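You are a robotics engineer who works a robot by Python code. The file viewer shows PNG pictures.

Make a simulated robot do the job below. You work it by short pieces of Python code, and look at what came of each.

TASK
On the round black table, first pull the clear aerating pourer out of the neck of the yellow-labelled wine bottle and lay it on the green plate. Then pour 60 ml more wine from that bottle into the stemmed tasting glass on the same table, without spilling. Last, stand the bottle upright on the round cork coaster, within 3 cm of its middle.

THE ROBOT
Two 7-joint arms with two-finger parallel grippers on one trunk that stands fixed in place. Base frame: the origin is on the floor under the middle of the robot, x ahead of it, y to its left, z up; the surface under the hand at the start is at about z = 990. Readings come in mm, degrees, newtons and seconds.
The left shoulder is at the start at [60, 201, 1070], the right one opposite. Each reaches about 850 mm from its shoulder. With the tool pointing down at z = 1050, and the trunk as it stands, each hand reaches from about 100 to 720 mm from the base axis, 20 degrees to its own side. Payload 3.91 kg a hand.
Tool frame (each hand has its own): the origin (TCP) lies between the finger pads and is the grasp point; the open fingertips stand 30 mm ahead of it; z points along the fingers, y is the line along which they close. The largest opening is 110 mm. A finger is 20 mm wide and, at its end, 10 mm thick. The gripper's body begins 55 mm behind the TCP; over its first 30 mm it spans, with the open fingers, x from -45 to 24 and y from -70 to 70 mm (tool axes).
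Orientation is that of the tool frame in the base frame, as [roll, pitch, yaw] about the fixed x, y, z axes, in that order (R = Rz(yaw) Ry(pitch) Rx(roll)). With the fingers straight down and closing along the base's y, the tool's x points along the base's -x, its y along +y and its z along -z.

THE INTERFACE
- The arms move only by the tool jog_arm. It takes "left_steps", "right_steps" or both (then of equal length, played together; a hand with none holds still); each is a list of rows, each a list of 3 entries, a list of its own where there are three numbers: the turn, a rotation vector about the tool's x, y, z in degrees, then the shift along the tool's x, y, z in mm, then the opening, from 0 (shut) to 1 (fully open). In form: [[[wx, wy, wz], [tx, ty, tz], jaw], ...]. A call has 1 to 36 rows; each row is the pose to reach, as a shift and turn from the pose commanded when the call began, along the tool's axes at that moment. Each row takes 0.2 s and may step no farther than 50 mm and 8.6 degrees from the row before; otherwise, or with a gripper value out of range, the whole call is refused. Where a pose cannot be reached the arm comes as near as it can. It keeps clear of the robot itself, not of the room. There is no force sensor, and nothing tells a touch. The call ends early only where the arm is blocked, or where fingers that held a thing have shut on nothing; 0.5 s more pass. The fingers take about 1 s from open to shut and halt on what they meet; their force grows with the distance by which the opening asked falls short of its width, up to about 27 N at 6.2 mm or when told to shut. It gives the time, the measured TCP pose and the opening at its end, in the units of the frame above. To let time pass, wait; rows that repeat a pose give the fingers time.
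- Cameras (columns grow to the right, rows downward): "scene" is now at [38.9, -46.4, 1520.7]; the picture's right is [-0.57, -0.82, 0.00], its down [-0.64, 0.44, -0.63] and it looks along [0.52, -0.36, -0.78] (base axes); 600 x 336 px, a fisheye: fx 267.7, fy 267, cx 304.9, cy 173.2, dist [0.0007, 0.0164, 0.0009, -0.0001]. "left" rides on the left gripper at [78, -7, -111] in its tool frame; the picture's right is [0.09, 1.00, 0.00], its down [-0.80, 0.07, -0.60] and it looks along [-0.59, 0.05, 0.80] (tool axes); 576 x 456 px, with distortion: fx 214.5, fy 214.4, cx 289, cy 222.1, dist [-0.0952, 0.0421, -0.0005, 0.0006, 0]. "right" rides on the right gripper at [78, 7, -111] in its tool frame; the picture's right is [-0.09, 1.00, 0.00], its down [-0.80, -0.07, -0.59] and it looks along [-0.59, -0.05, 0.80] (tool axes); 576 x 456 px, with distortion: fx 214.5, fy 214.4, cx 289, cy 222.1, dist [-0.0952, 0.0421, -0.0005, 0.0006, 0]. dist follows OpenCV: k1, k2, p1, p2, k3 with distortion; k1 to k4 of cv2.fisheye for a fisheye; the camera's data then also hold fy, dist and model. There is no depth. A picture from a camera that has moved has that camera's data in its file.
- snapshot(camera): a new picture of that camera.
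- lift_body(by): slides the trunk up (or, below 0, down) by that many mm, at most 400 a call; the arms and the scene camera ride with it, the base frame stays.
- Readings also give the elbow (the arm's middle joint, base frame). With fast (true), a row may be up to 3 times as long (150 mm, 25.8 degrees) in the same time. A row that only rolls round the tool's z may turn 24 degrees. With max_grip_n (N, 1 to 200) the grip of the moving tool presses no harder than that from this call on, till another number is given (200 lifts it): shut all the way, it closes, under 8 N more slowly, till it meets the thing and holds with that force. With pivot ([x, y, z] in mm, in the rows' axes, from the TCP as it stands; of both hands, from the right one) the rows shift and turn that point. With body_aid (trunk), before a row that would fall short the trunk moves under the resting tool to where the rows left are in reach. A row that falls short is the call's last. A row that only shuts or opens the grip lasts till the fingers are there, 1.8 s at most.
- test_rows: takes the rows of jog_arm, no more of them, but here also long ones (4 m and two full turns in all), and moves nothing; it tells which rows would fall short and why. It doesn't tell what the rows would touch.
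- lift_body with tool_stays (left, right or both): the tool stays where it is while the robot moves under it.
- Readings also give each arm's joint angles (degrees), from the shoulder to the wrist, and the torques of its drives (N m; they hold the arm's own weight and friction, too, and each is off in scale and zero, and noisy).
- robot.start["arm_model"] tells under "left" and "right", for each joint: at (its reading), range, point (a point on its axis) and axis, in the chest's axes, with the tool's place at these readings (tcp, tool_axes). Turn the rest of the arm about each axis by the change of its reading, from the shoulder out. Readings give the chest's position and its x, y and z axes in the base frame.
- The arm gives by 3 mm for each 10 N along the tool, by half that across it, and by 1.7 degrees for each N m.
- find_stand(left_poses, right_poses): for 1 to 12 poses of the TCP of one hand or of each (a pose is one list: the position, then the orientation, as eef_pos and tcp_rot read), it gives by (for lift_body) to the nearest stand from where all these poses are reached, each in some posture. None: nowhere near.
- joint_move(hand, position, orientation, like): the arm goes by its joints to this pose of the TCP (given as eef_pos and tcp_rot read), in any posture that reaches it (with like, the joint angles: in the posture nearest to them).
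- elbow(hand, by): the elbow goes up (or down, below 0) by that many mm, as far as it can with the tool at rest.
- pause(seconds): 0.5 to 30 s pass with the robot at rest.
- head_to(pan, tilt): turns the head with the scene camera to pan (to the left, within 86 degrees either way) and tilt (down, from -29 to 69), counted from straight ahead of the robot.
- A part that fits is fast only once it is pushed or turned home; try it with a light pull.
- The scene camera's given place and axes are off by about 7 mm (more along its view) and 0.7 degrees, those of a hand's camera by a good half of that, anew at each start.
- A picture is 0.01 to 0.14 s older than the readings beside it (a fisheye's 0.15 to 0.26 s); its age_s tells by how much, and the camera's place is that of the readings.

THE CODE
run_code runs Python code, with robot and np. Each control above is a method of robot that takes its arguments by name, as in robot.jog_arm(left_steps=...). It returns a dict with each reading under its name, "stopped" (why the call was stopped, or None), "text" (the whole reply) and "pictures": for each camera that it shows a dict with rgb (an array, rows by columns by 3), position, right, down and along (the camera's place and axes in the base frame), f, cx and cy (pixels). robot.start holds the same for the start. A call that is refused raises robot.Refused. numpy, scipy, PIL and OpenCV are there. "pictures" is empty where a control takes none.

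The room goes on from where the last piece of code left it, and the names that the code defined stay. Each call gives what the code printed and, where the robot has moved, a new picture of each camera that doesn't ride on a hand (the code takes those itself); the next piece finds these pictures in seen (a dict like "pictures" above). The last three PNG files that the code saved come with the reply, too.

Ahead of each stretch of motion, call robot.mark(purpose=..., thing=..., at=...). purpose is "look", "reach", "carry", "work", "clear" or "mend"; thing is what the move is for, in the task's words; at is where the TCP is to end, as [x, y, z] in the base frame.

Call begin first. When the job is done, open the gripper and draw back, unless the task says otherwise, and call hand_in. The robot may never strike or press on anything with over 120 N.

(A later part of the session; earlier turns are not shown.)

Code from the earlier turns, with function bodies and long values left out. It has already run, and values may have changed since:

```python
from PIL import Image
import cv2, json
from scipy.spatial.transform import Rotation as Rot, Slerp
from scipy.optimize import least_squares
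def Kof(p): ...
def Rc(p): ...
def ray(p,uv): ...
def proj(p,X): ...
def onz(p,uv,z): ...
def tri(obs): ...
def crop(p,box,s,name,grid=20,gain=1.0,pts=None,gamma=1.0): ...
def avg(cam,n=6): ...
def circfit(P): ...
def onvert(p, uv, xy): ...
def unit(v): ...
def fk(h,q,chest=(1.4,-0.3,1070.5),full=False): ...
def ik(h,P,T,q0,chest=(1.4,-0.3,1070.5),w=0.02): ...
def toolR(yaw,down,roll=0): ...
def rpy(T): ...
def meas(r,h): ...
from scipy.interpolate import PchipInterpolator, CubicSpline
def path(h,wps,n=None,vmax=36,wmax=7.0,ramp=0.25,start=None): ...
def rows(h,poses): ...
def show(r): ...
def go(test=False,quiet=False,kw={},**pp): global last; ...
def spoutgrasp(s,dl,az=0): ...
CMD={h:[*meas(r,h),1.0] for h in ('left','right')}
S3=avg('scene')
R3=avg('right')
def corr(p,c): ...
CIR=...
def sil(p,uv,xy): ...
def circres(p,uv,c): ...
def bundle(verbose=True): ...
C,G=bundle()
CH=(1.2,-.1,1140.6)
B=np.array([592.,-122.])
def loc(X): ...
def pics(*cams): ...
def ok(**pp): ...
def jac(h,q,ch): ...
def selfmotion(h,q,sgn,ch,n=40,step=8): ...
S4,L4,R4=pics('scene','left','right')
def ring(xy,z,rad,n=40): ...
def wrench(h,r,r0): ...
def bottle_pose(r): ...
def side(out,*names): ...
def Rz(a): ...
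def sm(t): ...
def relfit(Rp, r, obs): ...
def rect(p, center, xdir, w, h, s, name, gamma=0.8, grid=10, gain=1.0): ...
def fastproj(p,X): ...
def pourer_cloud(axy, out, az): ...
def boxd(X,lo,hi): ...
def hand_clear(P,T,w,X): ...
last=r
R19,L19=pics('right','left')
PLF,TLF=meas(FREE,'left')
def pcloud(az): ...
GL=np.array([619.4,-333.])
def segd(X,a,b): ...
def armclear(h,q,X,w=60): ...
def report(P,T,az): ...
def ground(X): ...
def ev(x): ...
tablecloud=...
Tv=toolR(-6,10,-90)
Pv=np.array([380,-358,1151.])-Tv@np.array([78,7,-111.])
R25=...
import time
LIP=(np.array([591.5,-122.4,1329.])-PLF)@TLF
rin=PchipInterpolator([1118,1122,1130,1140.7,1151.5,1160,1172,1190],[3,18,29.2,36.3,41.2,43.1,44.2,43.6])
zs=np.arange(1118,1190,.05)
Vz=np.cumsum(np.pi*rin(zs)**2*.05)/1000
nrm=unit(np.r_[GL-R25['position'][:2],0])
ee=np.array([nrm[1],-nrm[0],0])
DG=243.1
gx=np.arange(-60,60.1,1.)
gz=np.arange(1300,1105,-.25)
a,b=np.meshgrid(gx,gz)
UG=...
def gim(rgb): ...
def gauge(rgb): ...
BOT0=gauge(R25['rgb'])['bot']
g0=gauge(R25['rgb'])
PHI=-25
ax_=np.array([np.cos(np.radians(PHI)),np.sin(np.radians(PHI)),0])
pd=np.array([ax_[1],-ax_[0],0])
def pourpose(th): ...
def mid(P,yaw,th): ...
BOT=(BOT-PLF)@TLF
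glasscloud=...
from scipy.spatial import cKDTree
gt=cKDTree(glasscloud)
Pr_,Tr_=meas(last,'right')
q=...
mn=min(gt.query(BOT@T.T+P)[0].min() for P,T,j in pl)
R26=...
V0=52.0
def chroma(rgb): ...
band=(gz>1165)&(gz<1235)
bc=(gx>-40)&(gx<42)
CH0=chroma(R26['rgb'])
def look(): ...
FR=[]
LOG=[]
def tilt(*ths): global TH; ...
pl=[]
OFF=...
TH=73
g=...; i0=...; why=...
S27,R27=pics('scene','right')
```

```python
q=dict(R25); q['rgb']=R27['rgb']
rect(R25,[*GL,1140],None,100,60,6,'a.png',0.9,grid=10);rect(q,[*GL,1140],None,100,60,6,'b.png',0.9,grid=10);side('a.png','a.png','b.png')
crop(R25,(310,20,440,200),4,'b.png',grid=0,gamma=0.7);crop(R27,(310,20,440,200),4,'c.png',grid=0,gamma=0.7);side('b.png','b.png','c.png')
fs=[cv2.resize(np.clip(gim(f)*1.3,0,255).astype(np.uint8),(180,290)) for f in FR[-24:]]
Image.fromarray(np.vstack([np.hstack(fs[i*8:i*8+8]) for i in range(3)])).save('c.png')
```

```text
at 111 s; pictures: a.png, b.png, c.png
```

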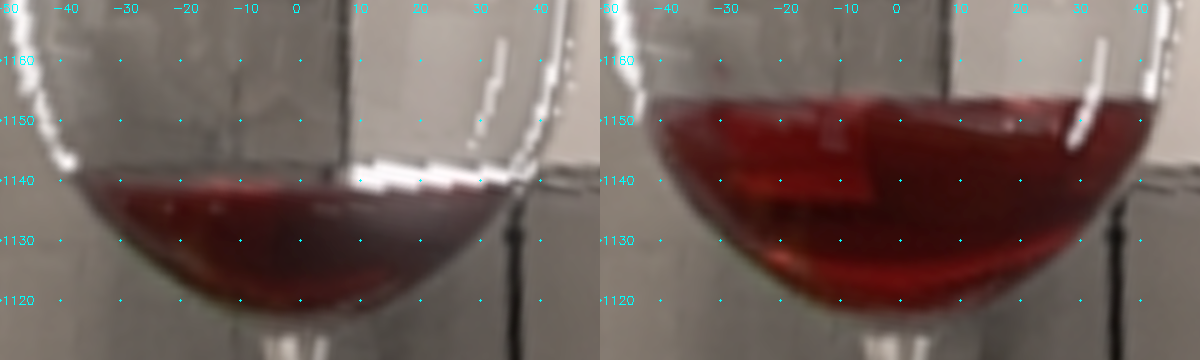

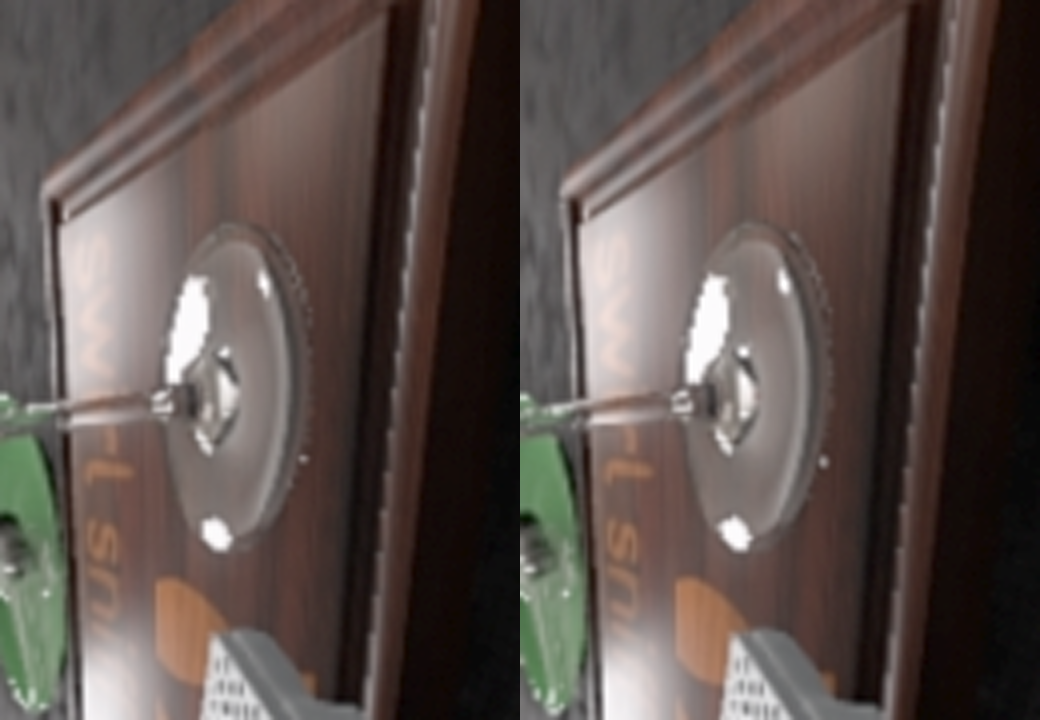

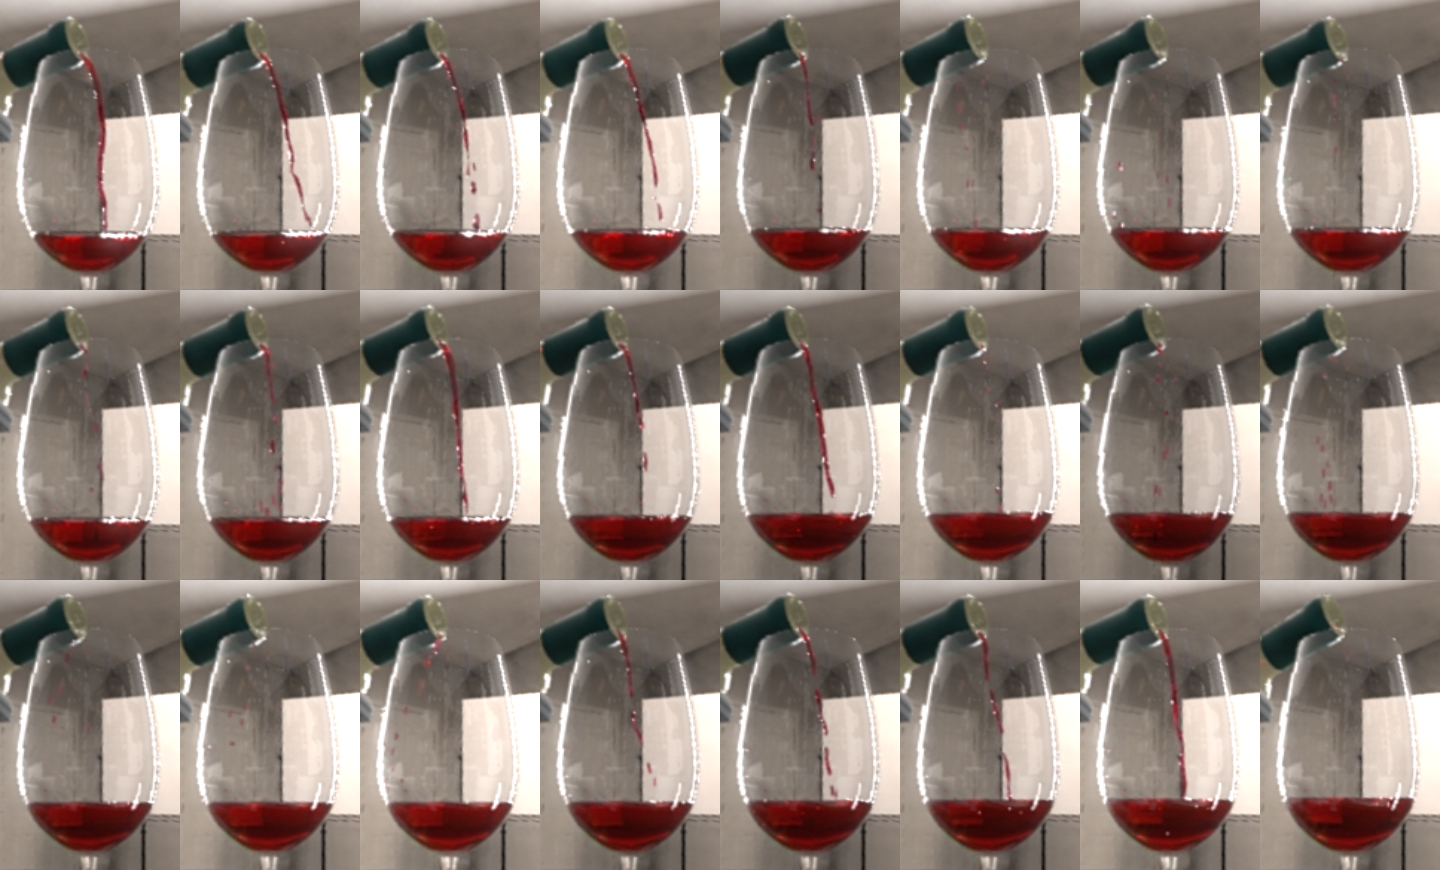

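```python
obs=[(L4,[(424,50),(450,57.7),(480,54.5),(505,46),(517.5,37),(500,30.5),(470,32.5),(440,39.5)]),(corr(R3,C[2]),CIR['coaster'][1]['R3']),(corr(S3,C[0]),CIR['coaster'][1]['S3'])]
s=least_squares(lambda c:np.concatenate([circres(p,uv,c) for p,uv in obs]),G['coaster']); CO=s.x; print(CO)
p62=pourpose(62); p62[0]=p62[0]+[3,7,10]
Tco=toolR(-16,10); Pho=np.array([*CO[:2],1132.])
pl=path('left',[p62,mid((755,-55,1195),-20,26),mid((798,30,1160),-16.5,3),(Pho,Tco,0.0)],n=22,ramp=.28)
q=np.array(last['left_joint angles']); m=[]
for P,T,j in pl:
    q,e=ik('left',P,T,q,CH); X=BOT@T.T+P; m.append([gt.query(X)[0].min().round(),cKDTree(tablecloud).query(X)[0].min().round(),armclear('left',q,tablecloud,75)])
print(np.array(m).T)
if np.min(m)>=10 and ok(left=pl):
    robot.mark(purpose='carry',thing='wine bottle to the round cork coaster',at=[float(CO[0]),float(CO[1]),1105])
    r=go(left=pl)
    S28,L28,R28=pics('scene','left','right')
    P,T=meas(r,'left')
    crop(S28,(190,90,330,230),7,'a.png',grid=20,gamma=0.7,pts=proj(S28,np.r_[BOT[-24:]@T.T+P]))
    crop(R28,(200,150,400,270),6,'b.png',grid=20,gamma=0.7,pts=proj(R28,np.r_[BOT[:24]@T.T+P,ring(CO,CO[2],CO[3])]))
    crop(L19,(200,0,400,260),2,'d.png',grid=20,gamma=0.8);crop(L28,(200,0,400,260),2,'c.png',grid=20,gamma=0.8);side('c.png','d.png','c.png')
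```

```text
[805.12  41.04 992.67  51.26]
[[ 13.  13.  14.  16.  19.  26.  39.  57.  80. 108. 140. 173. 203. 228. 256. 283. 305. 319. 326. 331. 334. 334.]
 [149. 144. 136. 125. 113. 101.  91.  83.  76.  70.  64.  58.  53.  48.  42.  36.  30.  26.  23.  22.  24.  24.]
 [141. 139. 135. 129. 123. 117. 108. 101.  95.  90.  85.  80.  76.  72.  70.  69.  69.  68.  65.  59.  52.  50.]]
every row is in reach
t 117.8 stopped None
left [ 806.    41.5 1131.8] err [ 0.88  0.46 -0.2 ] [ 0.29  0.23 -0.12] w 74.6 
  q [-13.7, 61.3, -5.4, 61.7, -5.9, -18.2, -10.1] tq [-13.23, -24.46, 1.75, -14.16, -0.05, -2.62, 0.06] el [348.3, 191.6, 1316.3]
right [ 495.9 -292.  1141. ] err [-2.18 -0.02  2.38] [ 0.02  0.2  -0.2 ] w 109.2 
  q [77.6, 48.8, 84.2, 135.8, -163.5, 58.2, 12.8] tq [-3.27, -10.5, 5.47, -1.74, -1.02, 0.28, -0.17] el [113.8, -510.9, 1264.0]
at 118 s; pictures: scene, a.png, b.png, c.png
```

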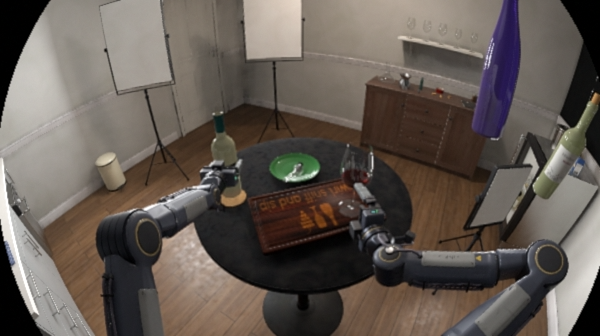

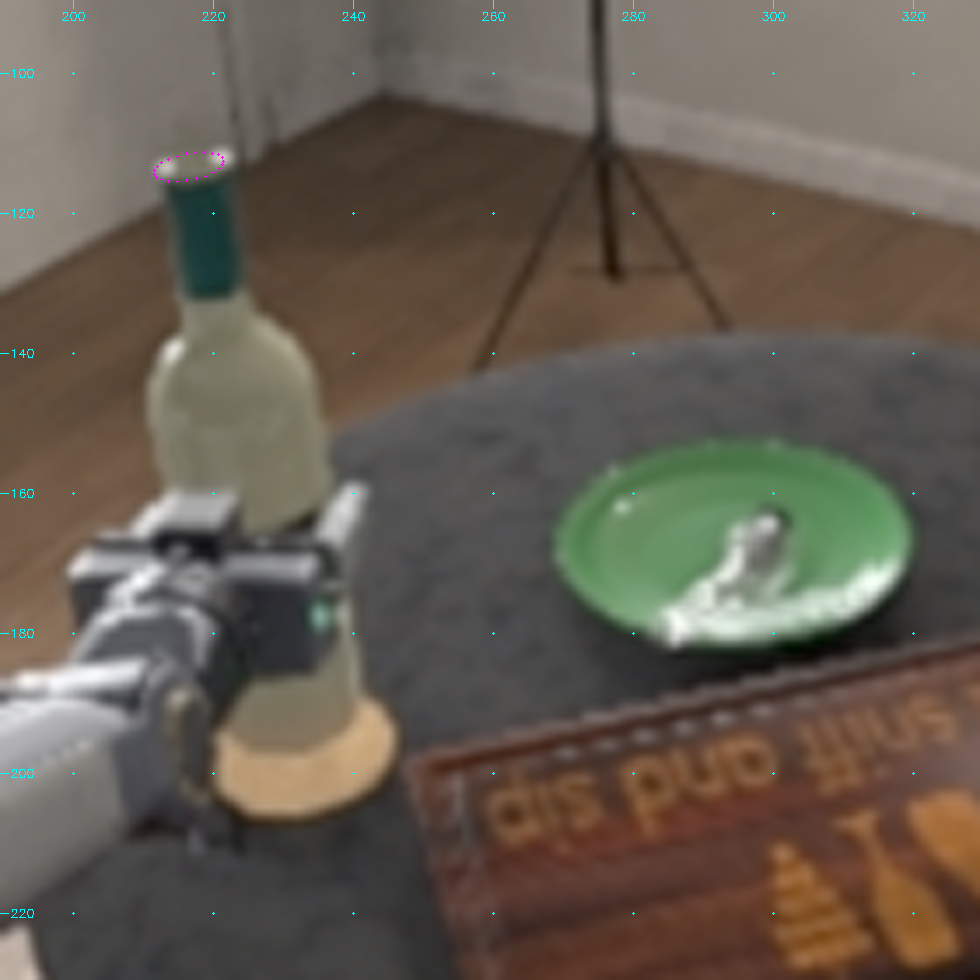

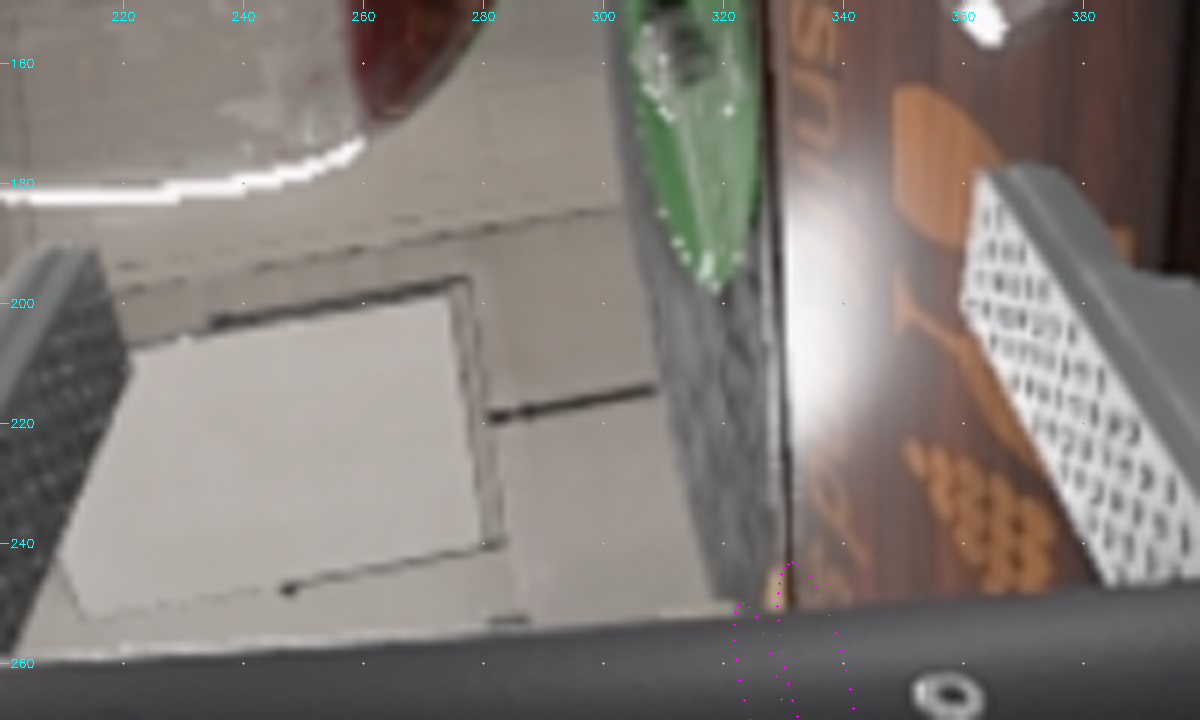

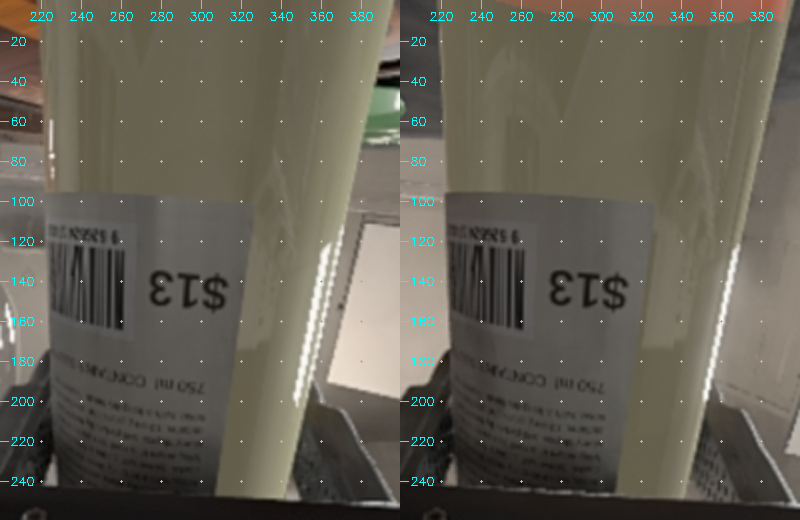

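```python
robot.mark(purpose='carry',thing='wine bottle onto the round cork coaster',at=[float(CO[0]),float(CO[1]),1103])
r=go(left=[[np.array([*CO[:2],z]),Tco,0.0] for z in (1129,1123,1116,1110.5,1106.5,1103.5,1101.5)])
S29,L29=pics('scene','left')
crop(S29,(190,90,330,230),7,'a.png',grid=20,gamma=0.7)
```

```text
t 119.3 stopped None
left [ 805.3   41.2 1107.5] err [0.18 0.16 6.  ] [ 0.19 -0.27 -0.02] w 74.6 
  q [-12.5, 63.8, -4.8, 61.9, -6.9, -21.5, -9.9] tq [-9.75, -16.72, 1.0, -7.65, -0.05, -0.81, 0.08] el [358.7, 188.1, 1302.2]
right [ 496.2 -292.8 1140.7] err [-1.88 -0.82  2.08] [ 0.02  0.2  -0.2 ] w 109.2 
  q [77.6, 48.8, 84.1, 135.7, -163.5, 58.2, 12.8] tq [-3.65, -10.22, 5.44, -1.92, -1.08, 0.28, -0.19] el [116.3, -511.2, 1264.6]
at 119 s; pictures: scene, a.png
```

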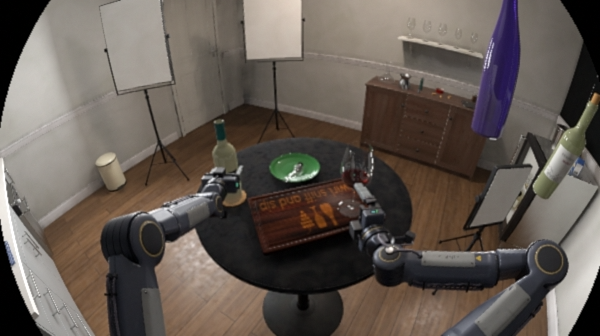

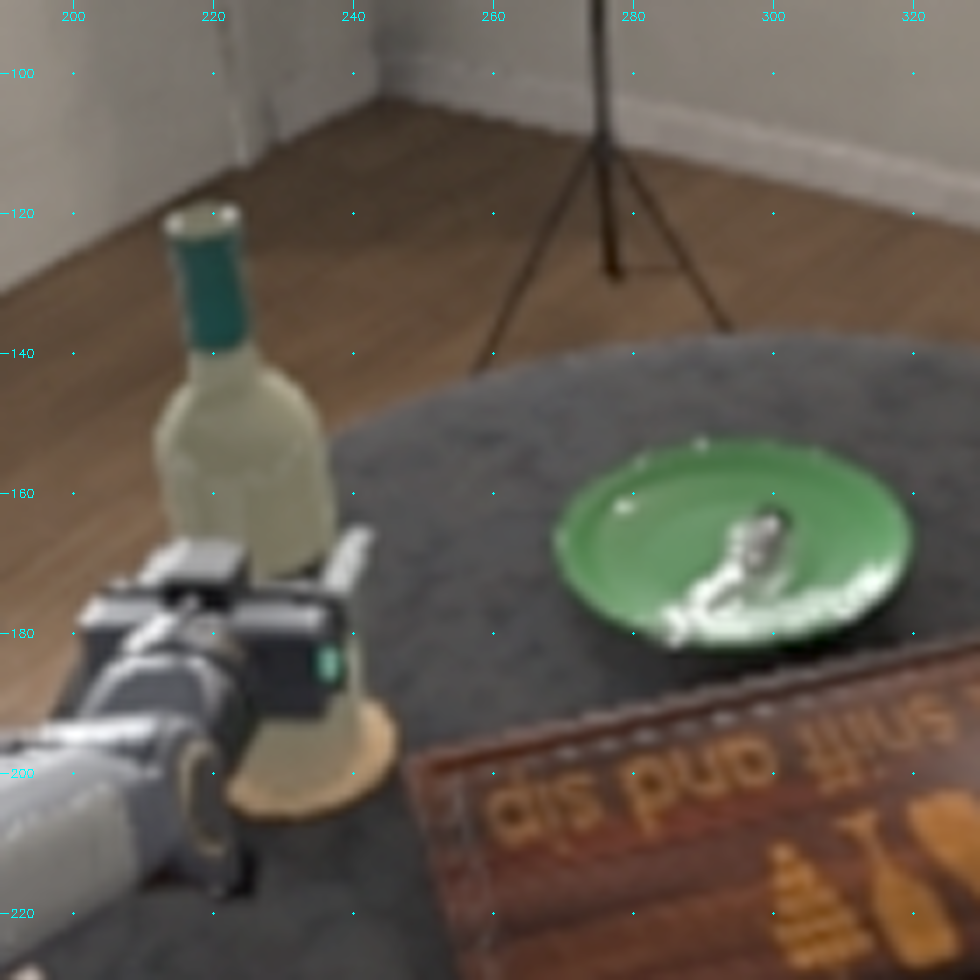

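```python
Rf,=pics('right'); print(gauge(Rf['rgb'])['V']-V0)
a16=np.array([np.cos(np.radians(-16)),np.sin(np.radians(-16)),0]); P1=np.array([*CO[:2],1105.])
Pend=P1-165*a16+[0,0,50]
robot.mark(purpose='clear',thing='wine bottle on the round cork coaster',at=Pend.tolist())
r=go(left=[[CMD['left'][0],Tco,1.0]])
pl=path('left',[(P1-80*a16+[0,0,18],Tco,1),(Pend,Tco,1)],n=8,ramp=.3)
pr=path('right',[(Pv+[-45,10,45],toolR(-6,18,-90),1)],n=8,ramp=.3)
if r['left_width']>105:
    if ok(left=pl,right=pr): r=go(left=pl,right=pr)
    elif ok(left=pl): r=go(left=pl)
S30,L30,R30=pics('scene','left','right')
crop(S30,(180,100,420,270),5,'a.png',grid=0,gamma=0.7)
crop(L30,(0,0,576,300),2,'b.png',grid=50,gamma=0.8)
crop(R30,(0,0,576,300),2,'c.png',grid=50,gamma=0.8)
```

```text
52.02617439487251
t 120.3 stopped None
left [ 805.4   40.2 1101.8] err [ 0.28 -0.84  0.3 ] [ 0.13  0.07 -0.11] w 109.5 
  q [-12.4, 64.3, -4.8, 61.7, -6.7, -21.3, -9.9] tq [-9.58, -17.62, 0.6, -7.76, 0.06, -0.77, 0.07] el [357.6, 190.6, 1303.1]
right [ 496.4 -293.1 1140.5] err [-1.68 -1.12  1.88] [ 0.02  0.2  -0.2 ] w 109.2 
  q [77.5, 48.8, 84.1, 135.7, -163.5, 58.2, 12.8] tq [-3.26, -10.8, 5.5, -1.75, -1.02, 0.26, -0.15] el [115.8, -510.9, 1265.1]
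every row is in reach
t 123.0 stopped None
left [ 646.    85.7 1154.1] err [-0.51 -0.82 -0.9 ] [ 0.17  0.26 -0.01] w 109.5 
  q [-15.9, 36.8, -7.0, 104.5, -4.1, -36.3, -13.0] tq [-7.35, -11.69, 0.71, -6.83, 0.08, -0.87, 0.02] el [252.4, 242.7, 1413.7]
right [ 451.1 -282.5 1184.2] err [-1.98 -0.52  0.58] [-0.  -0.  -0.2] w 109.2 
  q [95.1, 32.0, 108.1, 138.5, -135.3, 47.9, 9.0] tq [-2.44, -7.47, 4.58, -4.24, -0.89, 0.17, -0.16] el [46.2, -466.3, 1346.8]
at 123 s; pictures: scene, a.png, b.png, c.png
```

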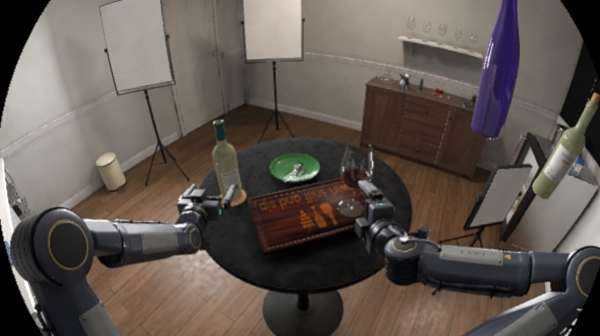

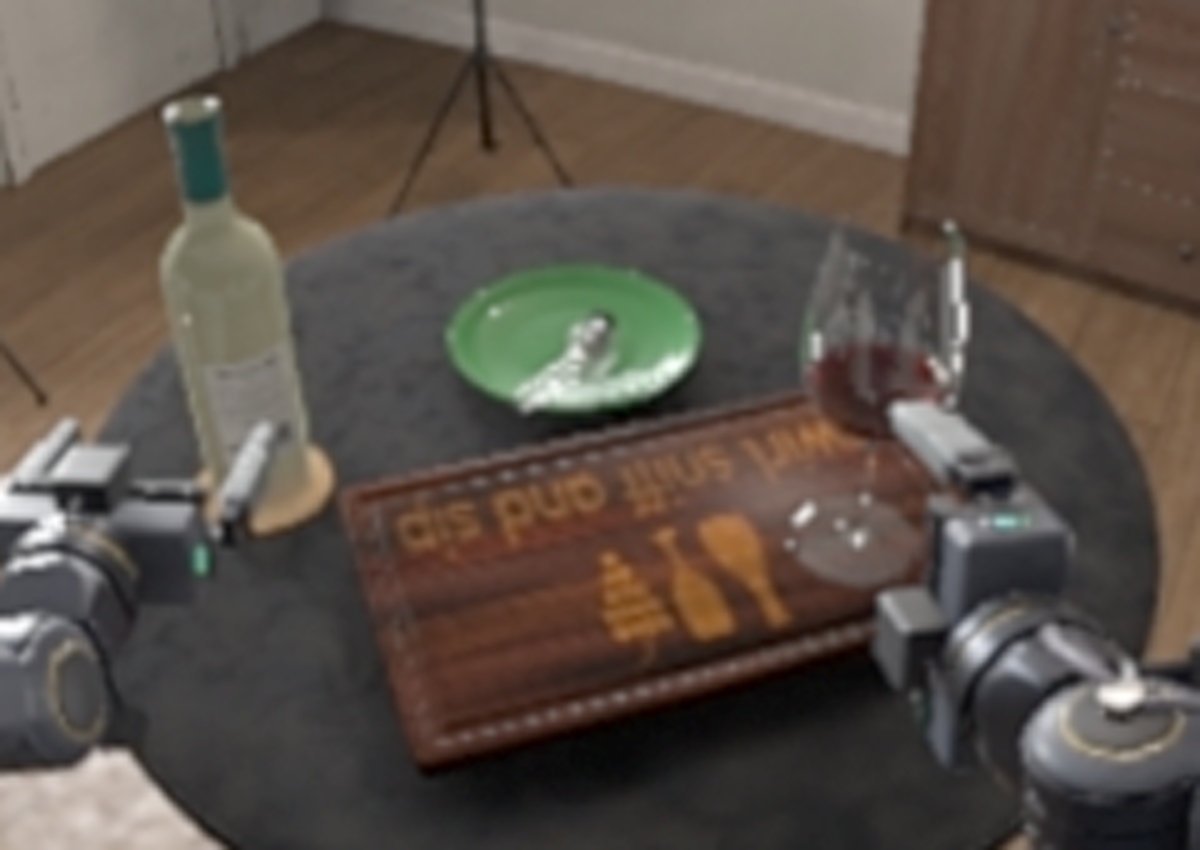

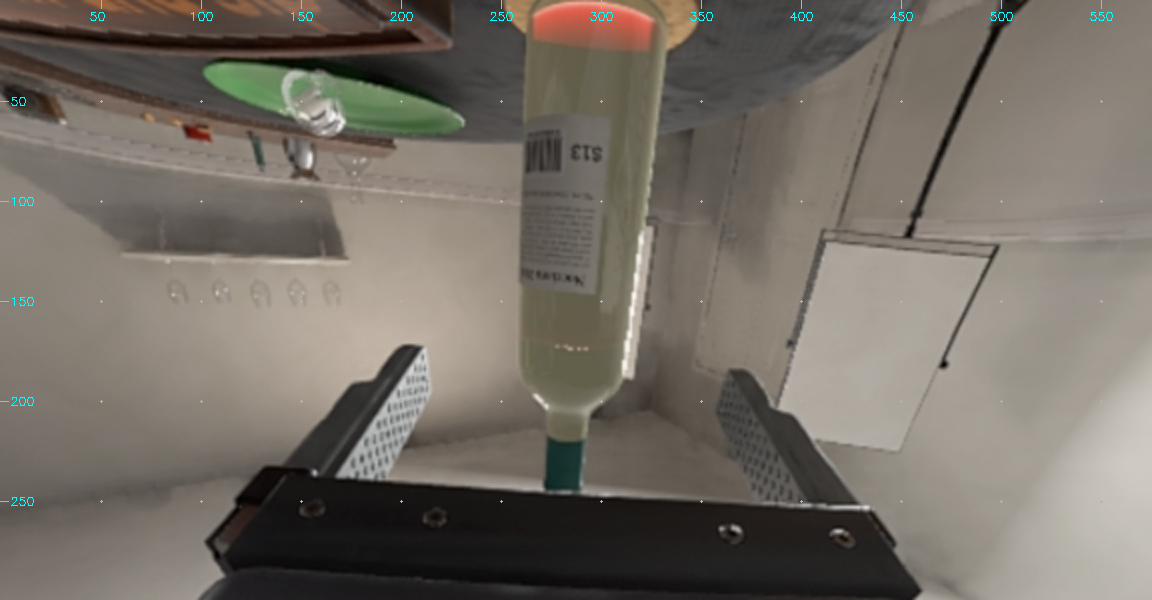

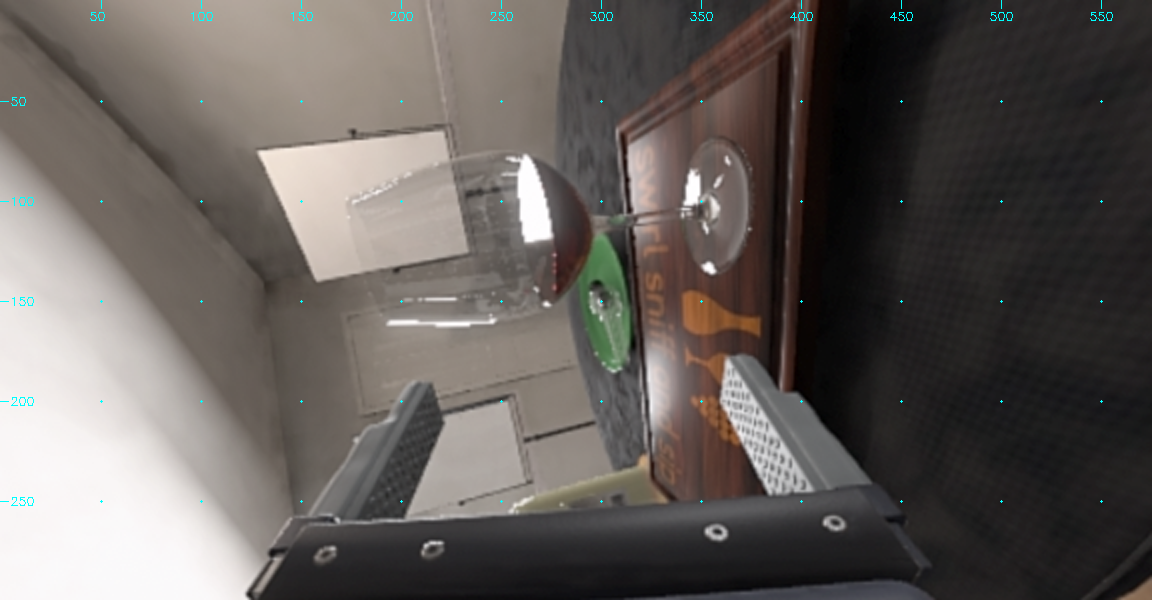

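```python
ims=[]
for nm,p in dict(R25=R25,R27=R27,R28=R28,Rf=Rf).items():
    q=dict(R25); q['rgb']=p['rgb']; rect(q,[*GL,1138],None,100,60,6,'t.png',0.8,grid=10); ims.append(np.array(Image.open('t.png'))); print(nm,gauge(p['rgb']))
    im=gim(p['rgb']); sel=(gz<=1158)&(gz>=1148)&(gz%1==0)
    print('  left',im[sel][:,(gx>=-28)&(gx<=-14),1].mean(1).round(),'right',im[sel][:,(gx>=12)&(gx<=26),1].mean(1).round())
import os; os.remove('t.png')
Image.fromarray(np.vstack([np.hstack(ims[:2]),np.hstack(ims[2:])])).save('a.png')
print('bottle lip',onz(S30,(218.7,121),1291.5),'coaster',CO)
```

```text
R25 {'z': 1140.164123151116, 'V': 51.93281998230186, 'bot': 1118.0638505369425, 'stream': 0.0}
  left [96. 95. 94. 93. 92. 91. 91. 90. 86. 83. 81.] right [154. 154. 154. 154. 154. 153. 154. 154. 154. 154. 153.]
R27 {'z': 1152.8257269023243, 'V': 112.89851347647918, 'bot': 1118.2720615155995, 'stream': 0.0}
  left [98. 98. 98. 95. 81. 57. 45. 42. 32. 21. 14.] right [158. 158. 159. 152. 124.  73.  53.  52.  57.  59.  40.]
R28 {'z': 1151.2678718672275, 'V': 104.52404692138775, 'bot': 1118.1230515390635, 'stream': 0.0}
  left [95. 94. 95. 95. 92. 83. 67. 49. 32. 21. 17.] right [154. 154. 154. 154. 151. 126.  85.  61.  54.  51.  39.]
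Rf {'z': 1151.1741612569601, 'V': 104.02617439487251, 'bot': 1117.898151665926, 'stream': 0.0}
  left [97. 97. 97. 98. 97. 91. 77. 58. 42. 29. 21.] right [156. 156. 156. 156. 156. 144. 104.  71.  58.  56.  48.]
bottle lip [ 803.41   38.17 1291.5 ] coaster [805.12  41.04 992.67  51.26]
at 123 s; pictures: a.png
```

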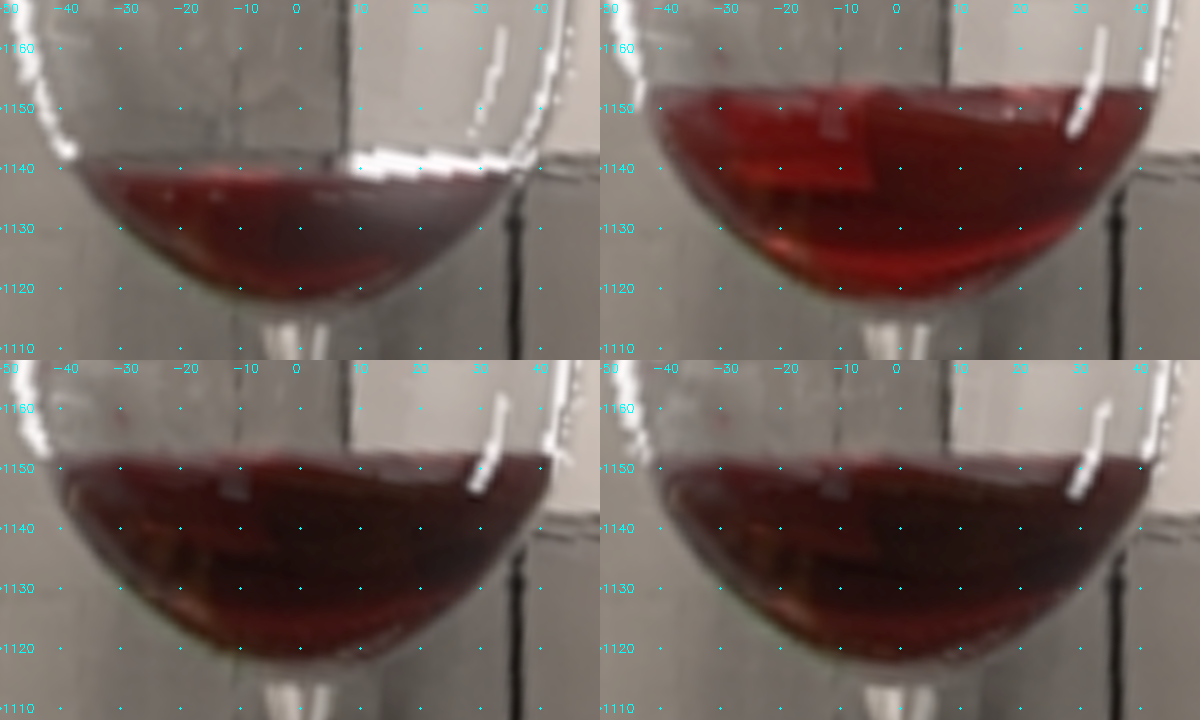

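```python
for f,g in zip(FR[2:],LOG):
    im=gim(f); red=im[(gz>1128)&(gz<1136)][:,(gx>-20)&(gx<-5),0].mean()
    d=(gim(R26['rgb'])[...,1]-im[...,1])/gim(R26['rgb'])[...,1]; dd=d[(gz>1200)&(gz<1240)][:,(gx>-25)&(gx<28)]; dd=dd-np.median(dd,1)[:,None]; w=np.where(dd>0.08,dd,0).sum(1).mean()
    if g['t']>98: print(g['t'],round(g['tha'],1),round(g['dV'],1),'red',red.round(1),'width',round(float(w),2))
for p in (R27,R28,Rf): print(gim(p['rgb'])[(gz>1128)&(gz<1136)][:,(gx>-20)&(gx<-5),0].mean())
def enh(p,xy,z0,name):
    raw=rect(p,[*xy,z0+180],None,90,90,6,None).astype(float); m=cv2.GaussianBlur(raw,(0,0),25); o=np.clip(128+(raw-m)*7,0,255).astype(np.uint8).copy()
    for h in range(140,225,10): cv2.putText(o,str(h),(2,int(270-(h-180)*6)+4),0,.4,(0,255,255),1)
    Image.fromarray(o).save(name); print(p['position'],np.linalg.norm(p['position'][:2]-xy))
enh(L4,B,1023,'a.png'); enh(L30,np.array([805.3,41]),994.5,'b.png'); side('a.png','a.png','b.png')
ims=[cv2.resize(np.clip(gim(f)[(gz<1175)&(gz>1112)]*1.3,0,255).astype(np.uint8),(400,210),interpolation=cv2.INTER_CUBIC) for f in [FR[i] for i in (9,10,11,12,14,17,24,28,34)]]
Image.fromarray(np.vstack([np.hstack(ims[i*3:i*3+3]) for i in range(3)])).save('b.png')
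```

```text
98.6 80.7 0.6 red 40.8 width 0.13
99.1 81.8 7.5 red 88.6 width 0.13
99.6 81.7 10.4 red 82.9 width 2.33
99.9 81.7 12.4 red 81.8 width 1.86
100.2 81.7 17.4 red 81.7 width 1.51
100.5 81.7 22.0 red 83.5 width 1.84
101.1 81.0 24.9 red 70.8 width 0.6
101.4 81.0 23.5 red 71.4 width 0.12
101.7 81.1 26.2 red 70.6 width 0.08
102.2 81.6 26.4 red 69.5 width 0.12
102.6 81.5 26.2 red 68.8 width 0.16
103.2 82.2 29.4 red 65.9 width 0.34
103.6 82.1 33.0 red 61.1 width 1.62
104.1 82.6 39.4 red 56.1 width 0.76
104.8 82.0 44.6 red 49.2 width 1.64
105.1 82.1 44.8 red 53.6 width 0.1
105.8 81.7 47.0 red 44.4 width 0.33
106.0 81.7 47.0 red 48.8 width 0.07
106.5 81.7 47.1 red 48.2 width 0.15
106.9 82.1 46.5 red 52.9 width 0.14
107.5 82.6 46.3 red 55.6 width 0.14
108.0 82.6 49.6 red 46.5 width 0.54
108.7 82.6 52.5 red 44.6 width 0.71
109.3 83.0 55.1 red 44.6 width 0.71
109.6 83.0 57.7 red 47.5 width 1.75
110.7 76.0 61.6 red 43.1 width 0.04
43.15507
23.352613
23.70369
[ 351.81    9.09 1109.27] 273.6364350236069
[ 525.28  113.67 1099.77] 289.29819578012365
at 123 s; pictures: a.png, b.png
```

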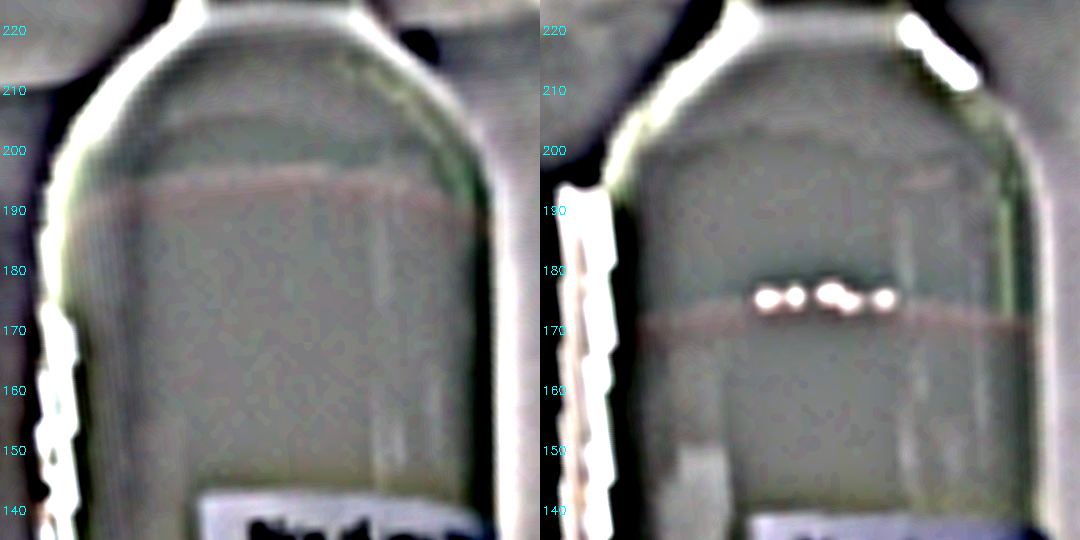

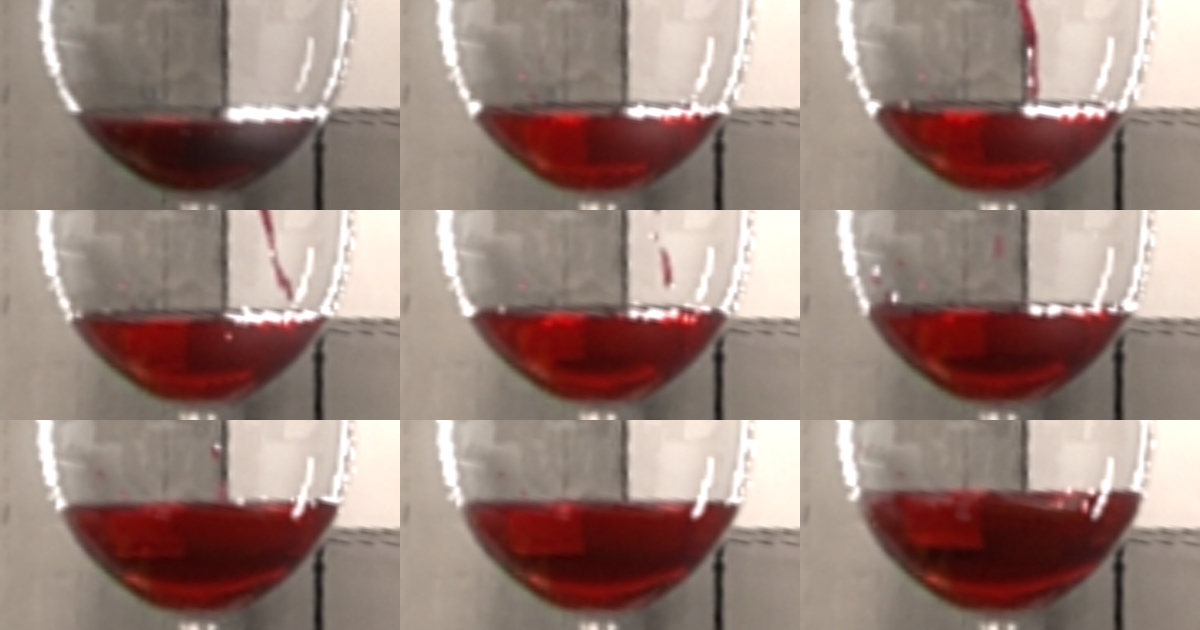

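```python
Pgr=np.array([805.1,41.2,1107.3])
pl=path('left',[(P1-80*a16+[0,0,16],Tco,1),(Pgr,Tco,1)],n=9,ramp=.3)
pr=path('right',[(Pv,Tv,1)],n=9,ramp=.3)
if ok(left=pl,right=pr):
    robot.mark(purpose='mend',thing='take the wine bottle again to top the glass up to 60 ml',at=Pgr.tolist())
    r=go(left=pl,right=pr)
    L31,R31=pics('left','right'); print(gauge(R31['rgb']),R31['position'])
    r=go(left=[[Pgr,Tco,0.0]])
    L32,=pics('left')
    crop(L29,(200,0,400,260),2,'d.png',grid=20,gamma=0.8);crop(L31,(200,0,400,260),2,'b.png',grid=20,gamma=0.8);crop(L32,(200,0,400,260),2,'c.png',grid=20,gamma=0.8);side('c.png','d.png','b.png','c.png')
    q=dict(R25); q['rgb']=Rf['rgb']; rect(q,[*GL,1138],None,100,60,6,'a.png',0.8); q['rgb']=R31['rgb']; rect(q,[*GL,1138],None,100,60,6,'b.png',0.8); side('a.png','a.png','b.png')
```

```text
every row is in reach
t 125.3 stopped None
left [ 806.8   42.1 1109.3] err [1.7 0.9 2. ] [ 0.14  0.17 -0.01] w 109.5 
  q [-12.5, 63.9, -4.6, 61.4, -6.5, -20.4, -10.3] tq [-10.19, -18.08, 0.51, -7.46, 0.13, -0.92, 0.05] el [358.3, 189.7, 1303.1]
right [ 497.7 -292.8 1141.1] err [-0.38 -0.82  2.48] [-0.09  0.11 -0.2 ] w 109.2 
  q [77.4, 48.8, 84.2, 135.5, -163.3, 58.2, 12.5] tq [-3.04, -11.26, 5.9, -1.74, -0.99, 0.18, -0.19] el [115.5, -513.6, 1262.2]
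{'z': 1151.4731145447906, 'V': 105.61688247170034, 'bot': 1117.7432867139578, 'stream': 0.0} [ 377.05 -361.62 1152.52]
t 126.8 stopped None
left [ 806.4   42.  1109.4] err [1.3 0.8 2.1] [ 0.13 -0.04 -0.11] w 74.7 
  q [-12.6, 63.8, -4.7, 61.6, -6.3, -20.9, -10.4] tq [-10.88, -17.4, 0.73, -7.08, 0.02, -0.76, 0.06] el [355.8, 191.1, 1303.9]
right [ 497.8 -292.5 1141. ] err [-0.28 -0.52  2.38] [-0.19  0.12 -0.2 ] w 109.2 
  q [77.3, 48.7, 84.1, 135.5, -163.3, 58.2, 12.5] tq [-3.26, -10.69, 5.79, -1.58, -1.04, 0.27, -0.15] el [115.5, -513.6, 1262.2]
at 127 s; pictures: scene, c.png, a.png
```

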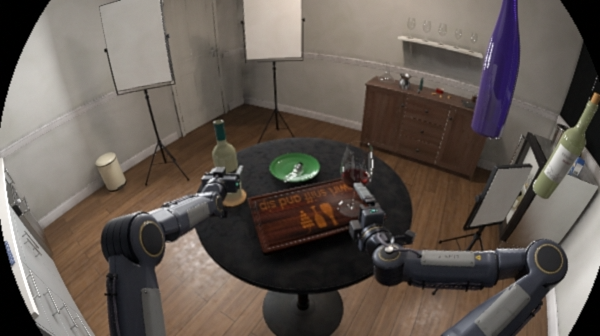

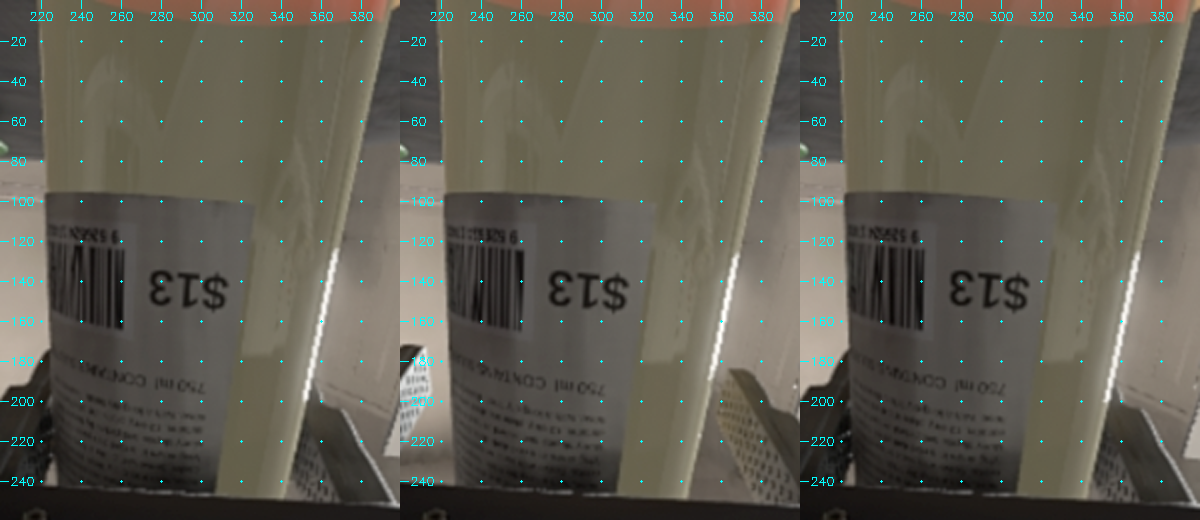

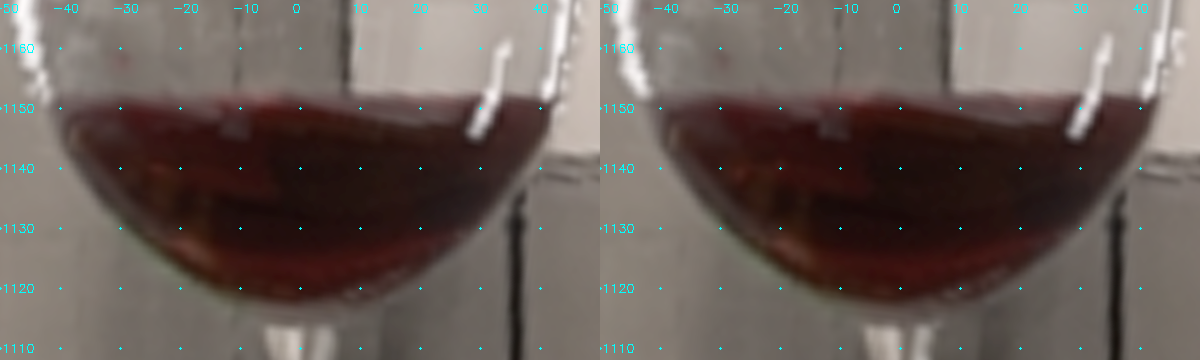

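```python
pl=path('left',[(np.array([*CO[:2],1135.]),Tco,0.0),mid((797,28,1163),-16.5,3),mid((755,-55,1195),-20,26),p62,pourpose(79)],n=26,ramp=.28)
q=np.array(last['left_joint angles']); m=[]
for P,T,j in pl:
    q,e=ik('left',P,T,q,CH); X=BOT@T.T+P; m.append([gt.query(X)[0].min().round(),armclear('left',q,tablecloud,75)])
print(np.array(m).T)
if np.min(m)>=10 and ok(left=pl):
    robot.mark(purpose='carry',thing='wine bottle to the stemmed tasting glass',at=pl[-1][0].tolist())
    r=go(left=pl); TH=79
    S33,L33,R33=pics('scene','left','right')
    P,T=meas(r,'left'); lipring=BOT[-24:]@T.T+P
    crop(R33,(40,60,330,260),4,'a.png',grid=20,gamma=0.8,pts=proj(R33,np.r_[lipring,ring(GL,1250.5,34.5)]))
    crop(S33,(260,100,400,220),8,'b.png',grid=10,gamma=0.7,pts=proj(S33,np.r_[lipring,ring(GL,1250.5,34.5)]))
    print(gauge(R33['rgb']),np.degrees(np.arccos((T@unit(LIP))[2])))
```

```text
[[335. 335. 335. 335. 330. 318. 301. 279. 254. 229. 206. 180. 149. 119.  91.  67.  48.  33.  23.  17.  15.  13.  13.  13.  13.  13.]
 [ 27.  32.  41.  52.  65.  68.  69.  70.  70.  72.  75.  79.  84.  88.  92.  98. 104. 112. 120. 125. 132. 138. 143. 147. 149. 150.]]
every row is in reach
t 133.0 stopped None
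left [ 702.3 -157.3 1247. ] err [-0.3  -0.47  0.91] [-0.24  0.13  0.  ] w 74.7 
  q [-65.1, 77.0, -68.6, 65.2, 14.5, -10.8, -45.7] tq [-10.02, -21.77, -6.92, -10.63, 0.27, -2.09, -0.03] el [198.9, -52.5, 1315.0]
right [ 497.5 -293.1 1140.9] err [-0.58 -1.12  2.28] [-0.19  0.12 -0.2 ] w 109.2 
  q [77.3, 48.6, 84.2, 135.6, -163.2, 58.4, 12.5] tq [-3.37, -10.71, 5.84, -1.8, -1.03, 0.24, -0.13] el [117.0, -510.6, 1264.8]
{'z': 1151.416857038257, 'V': 105.3170072379226, 'bot': 1117.985253944993, 'stream': 0.0} 78.54972044091538
at 133 s; pictures: scene, a.png, b.png
```

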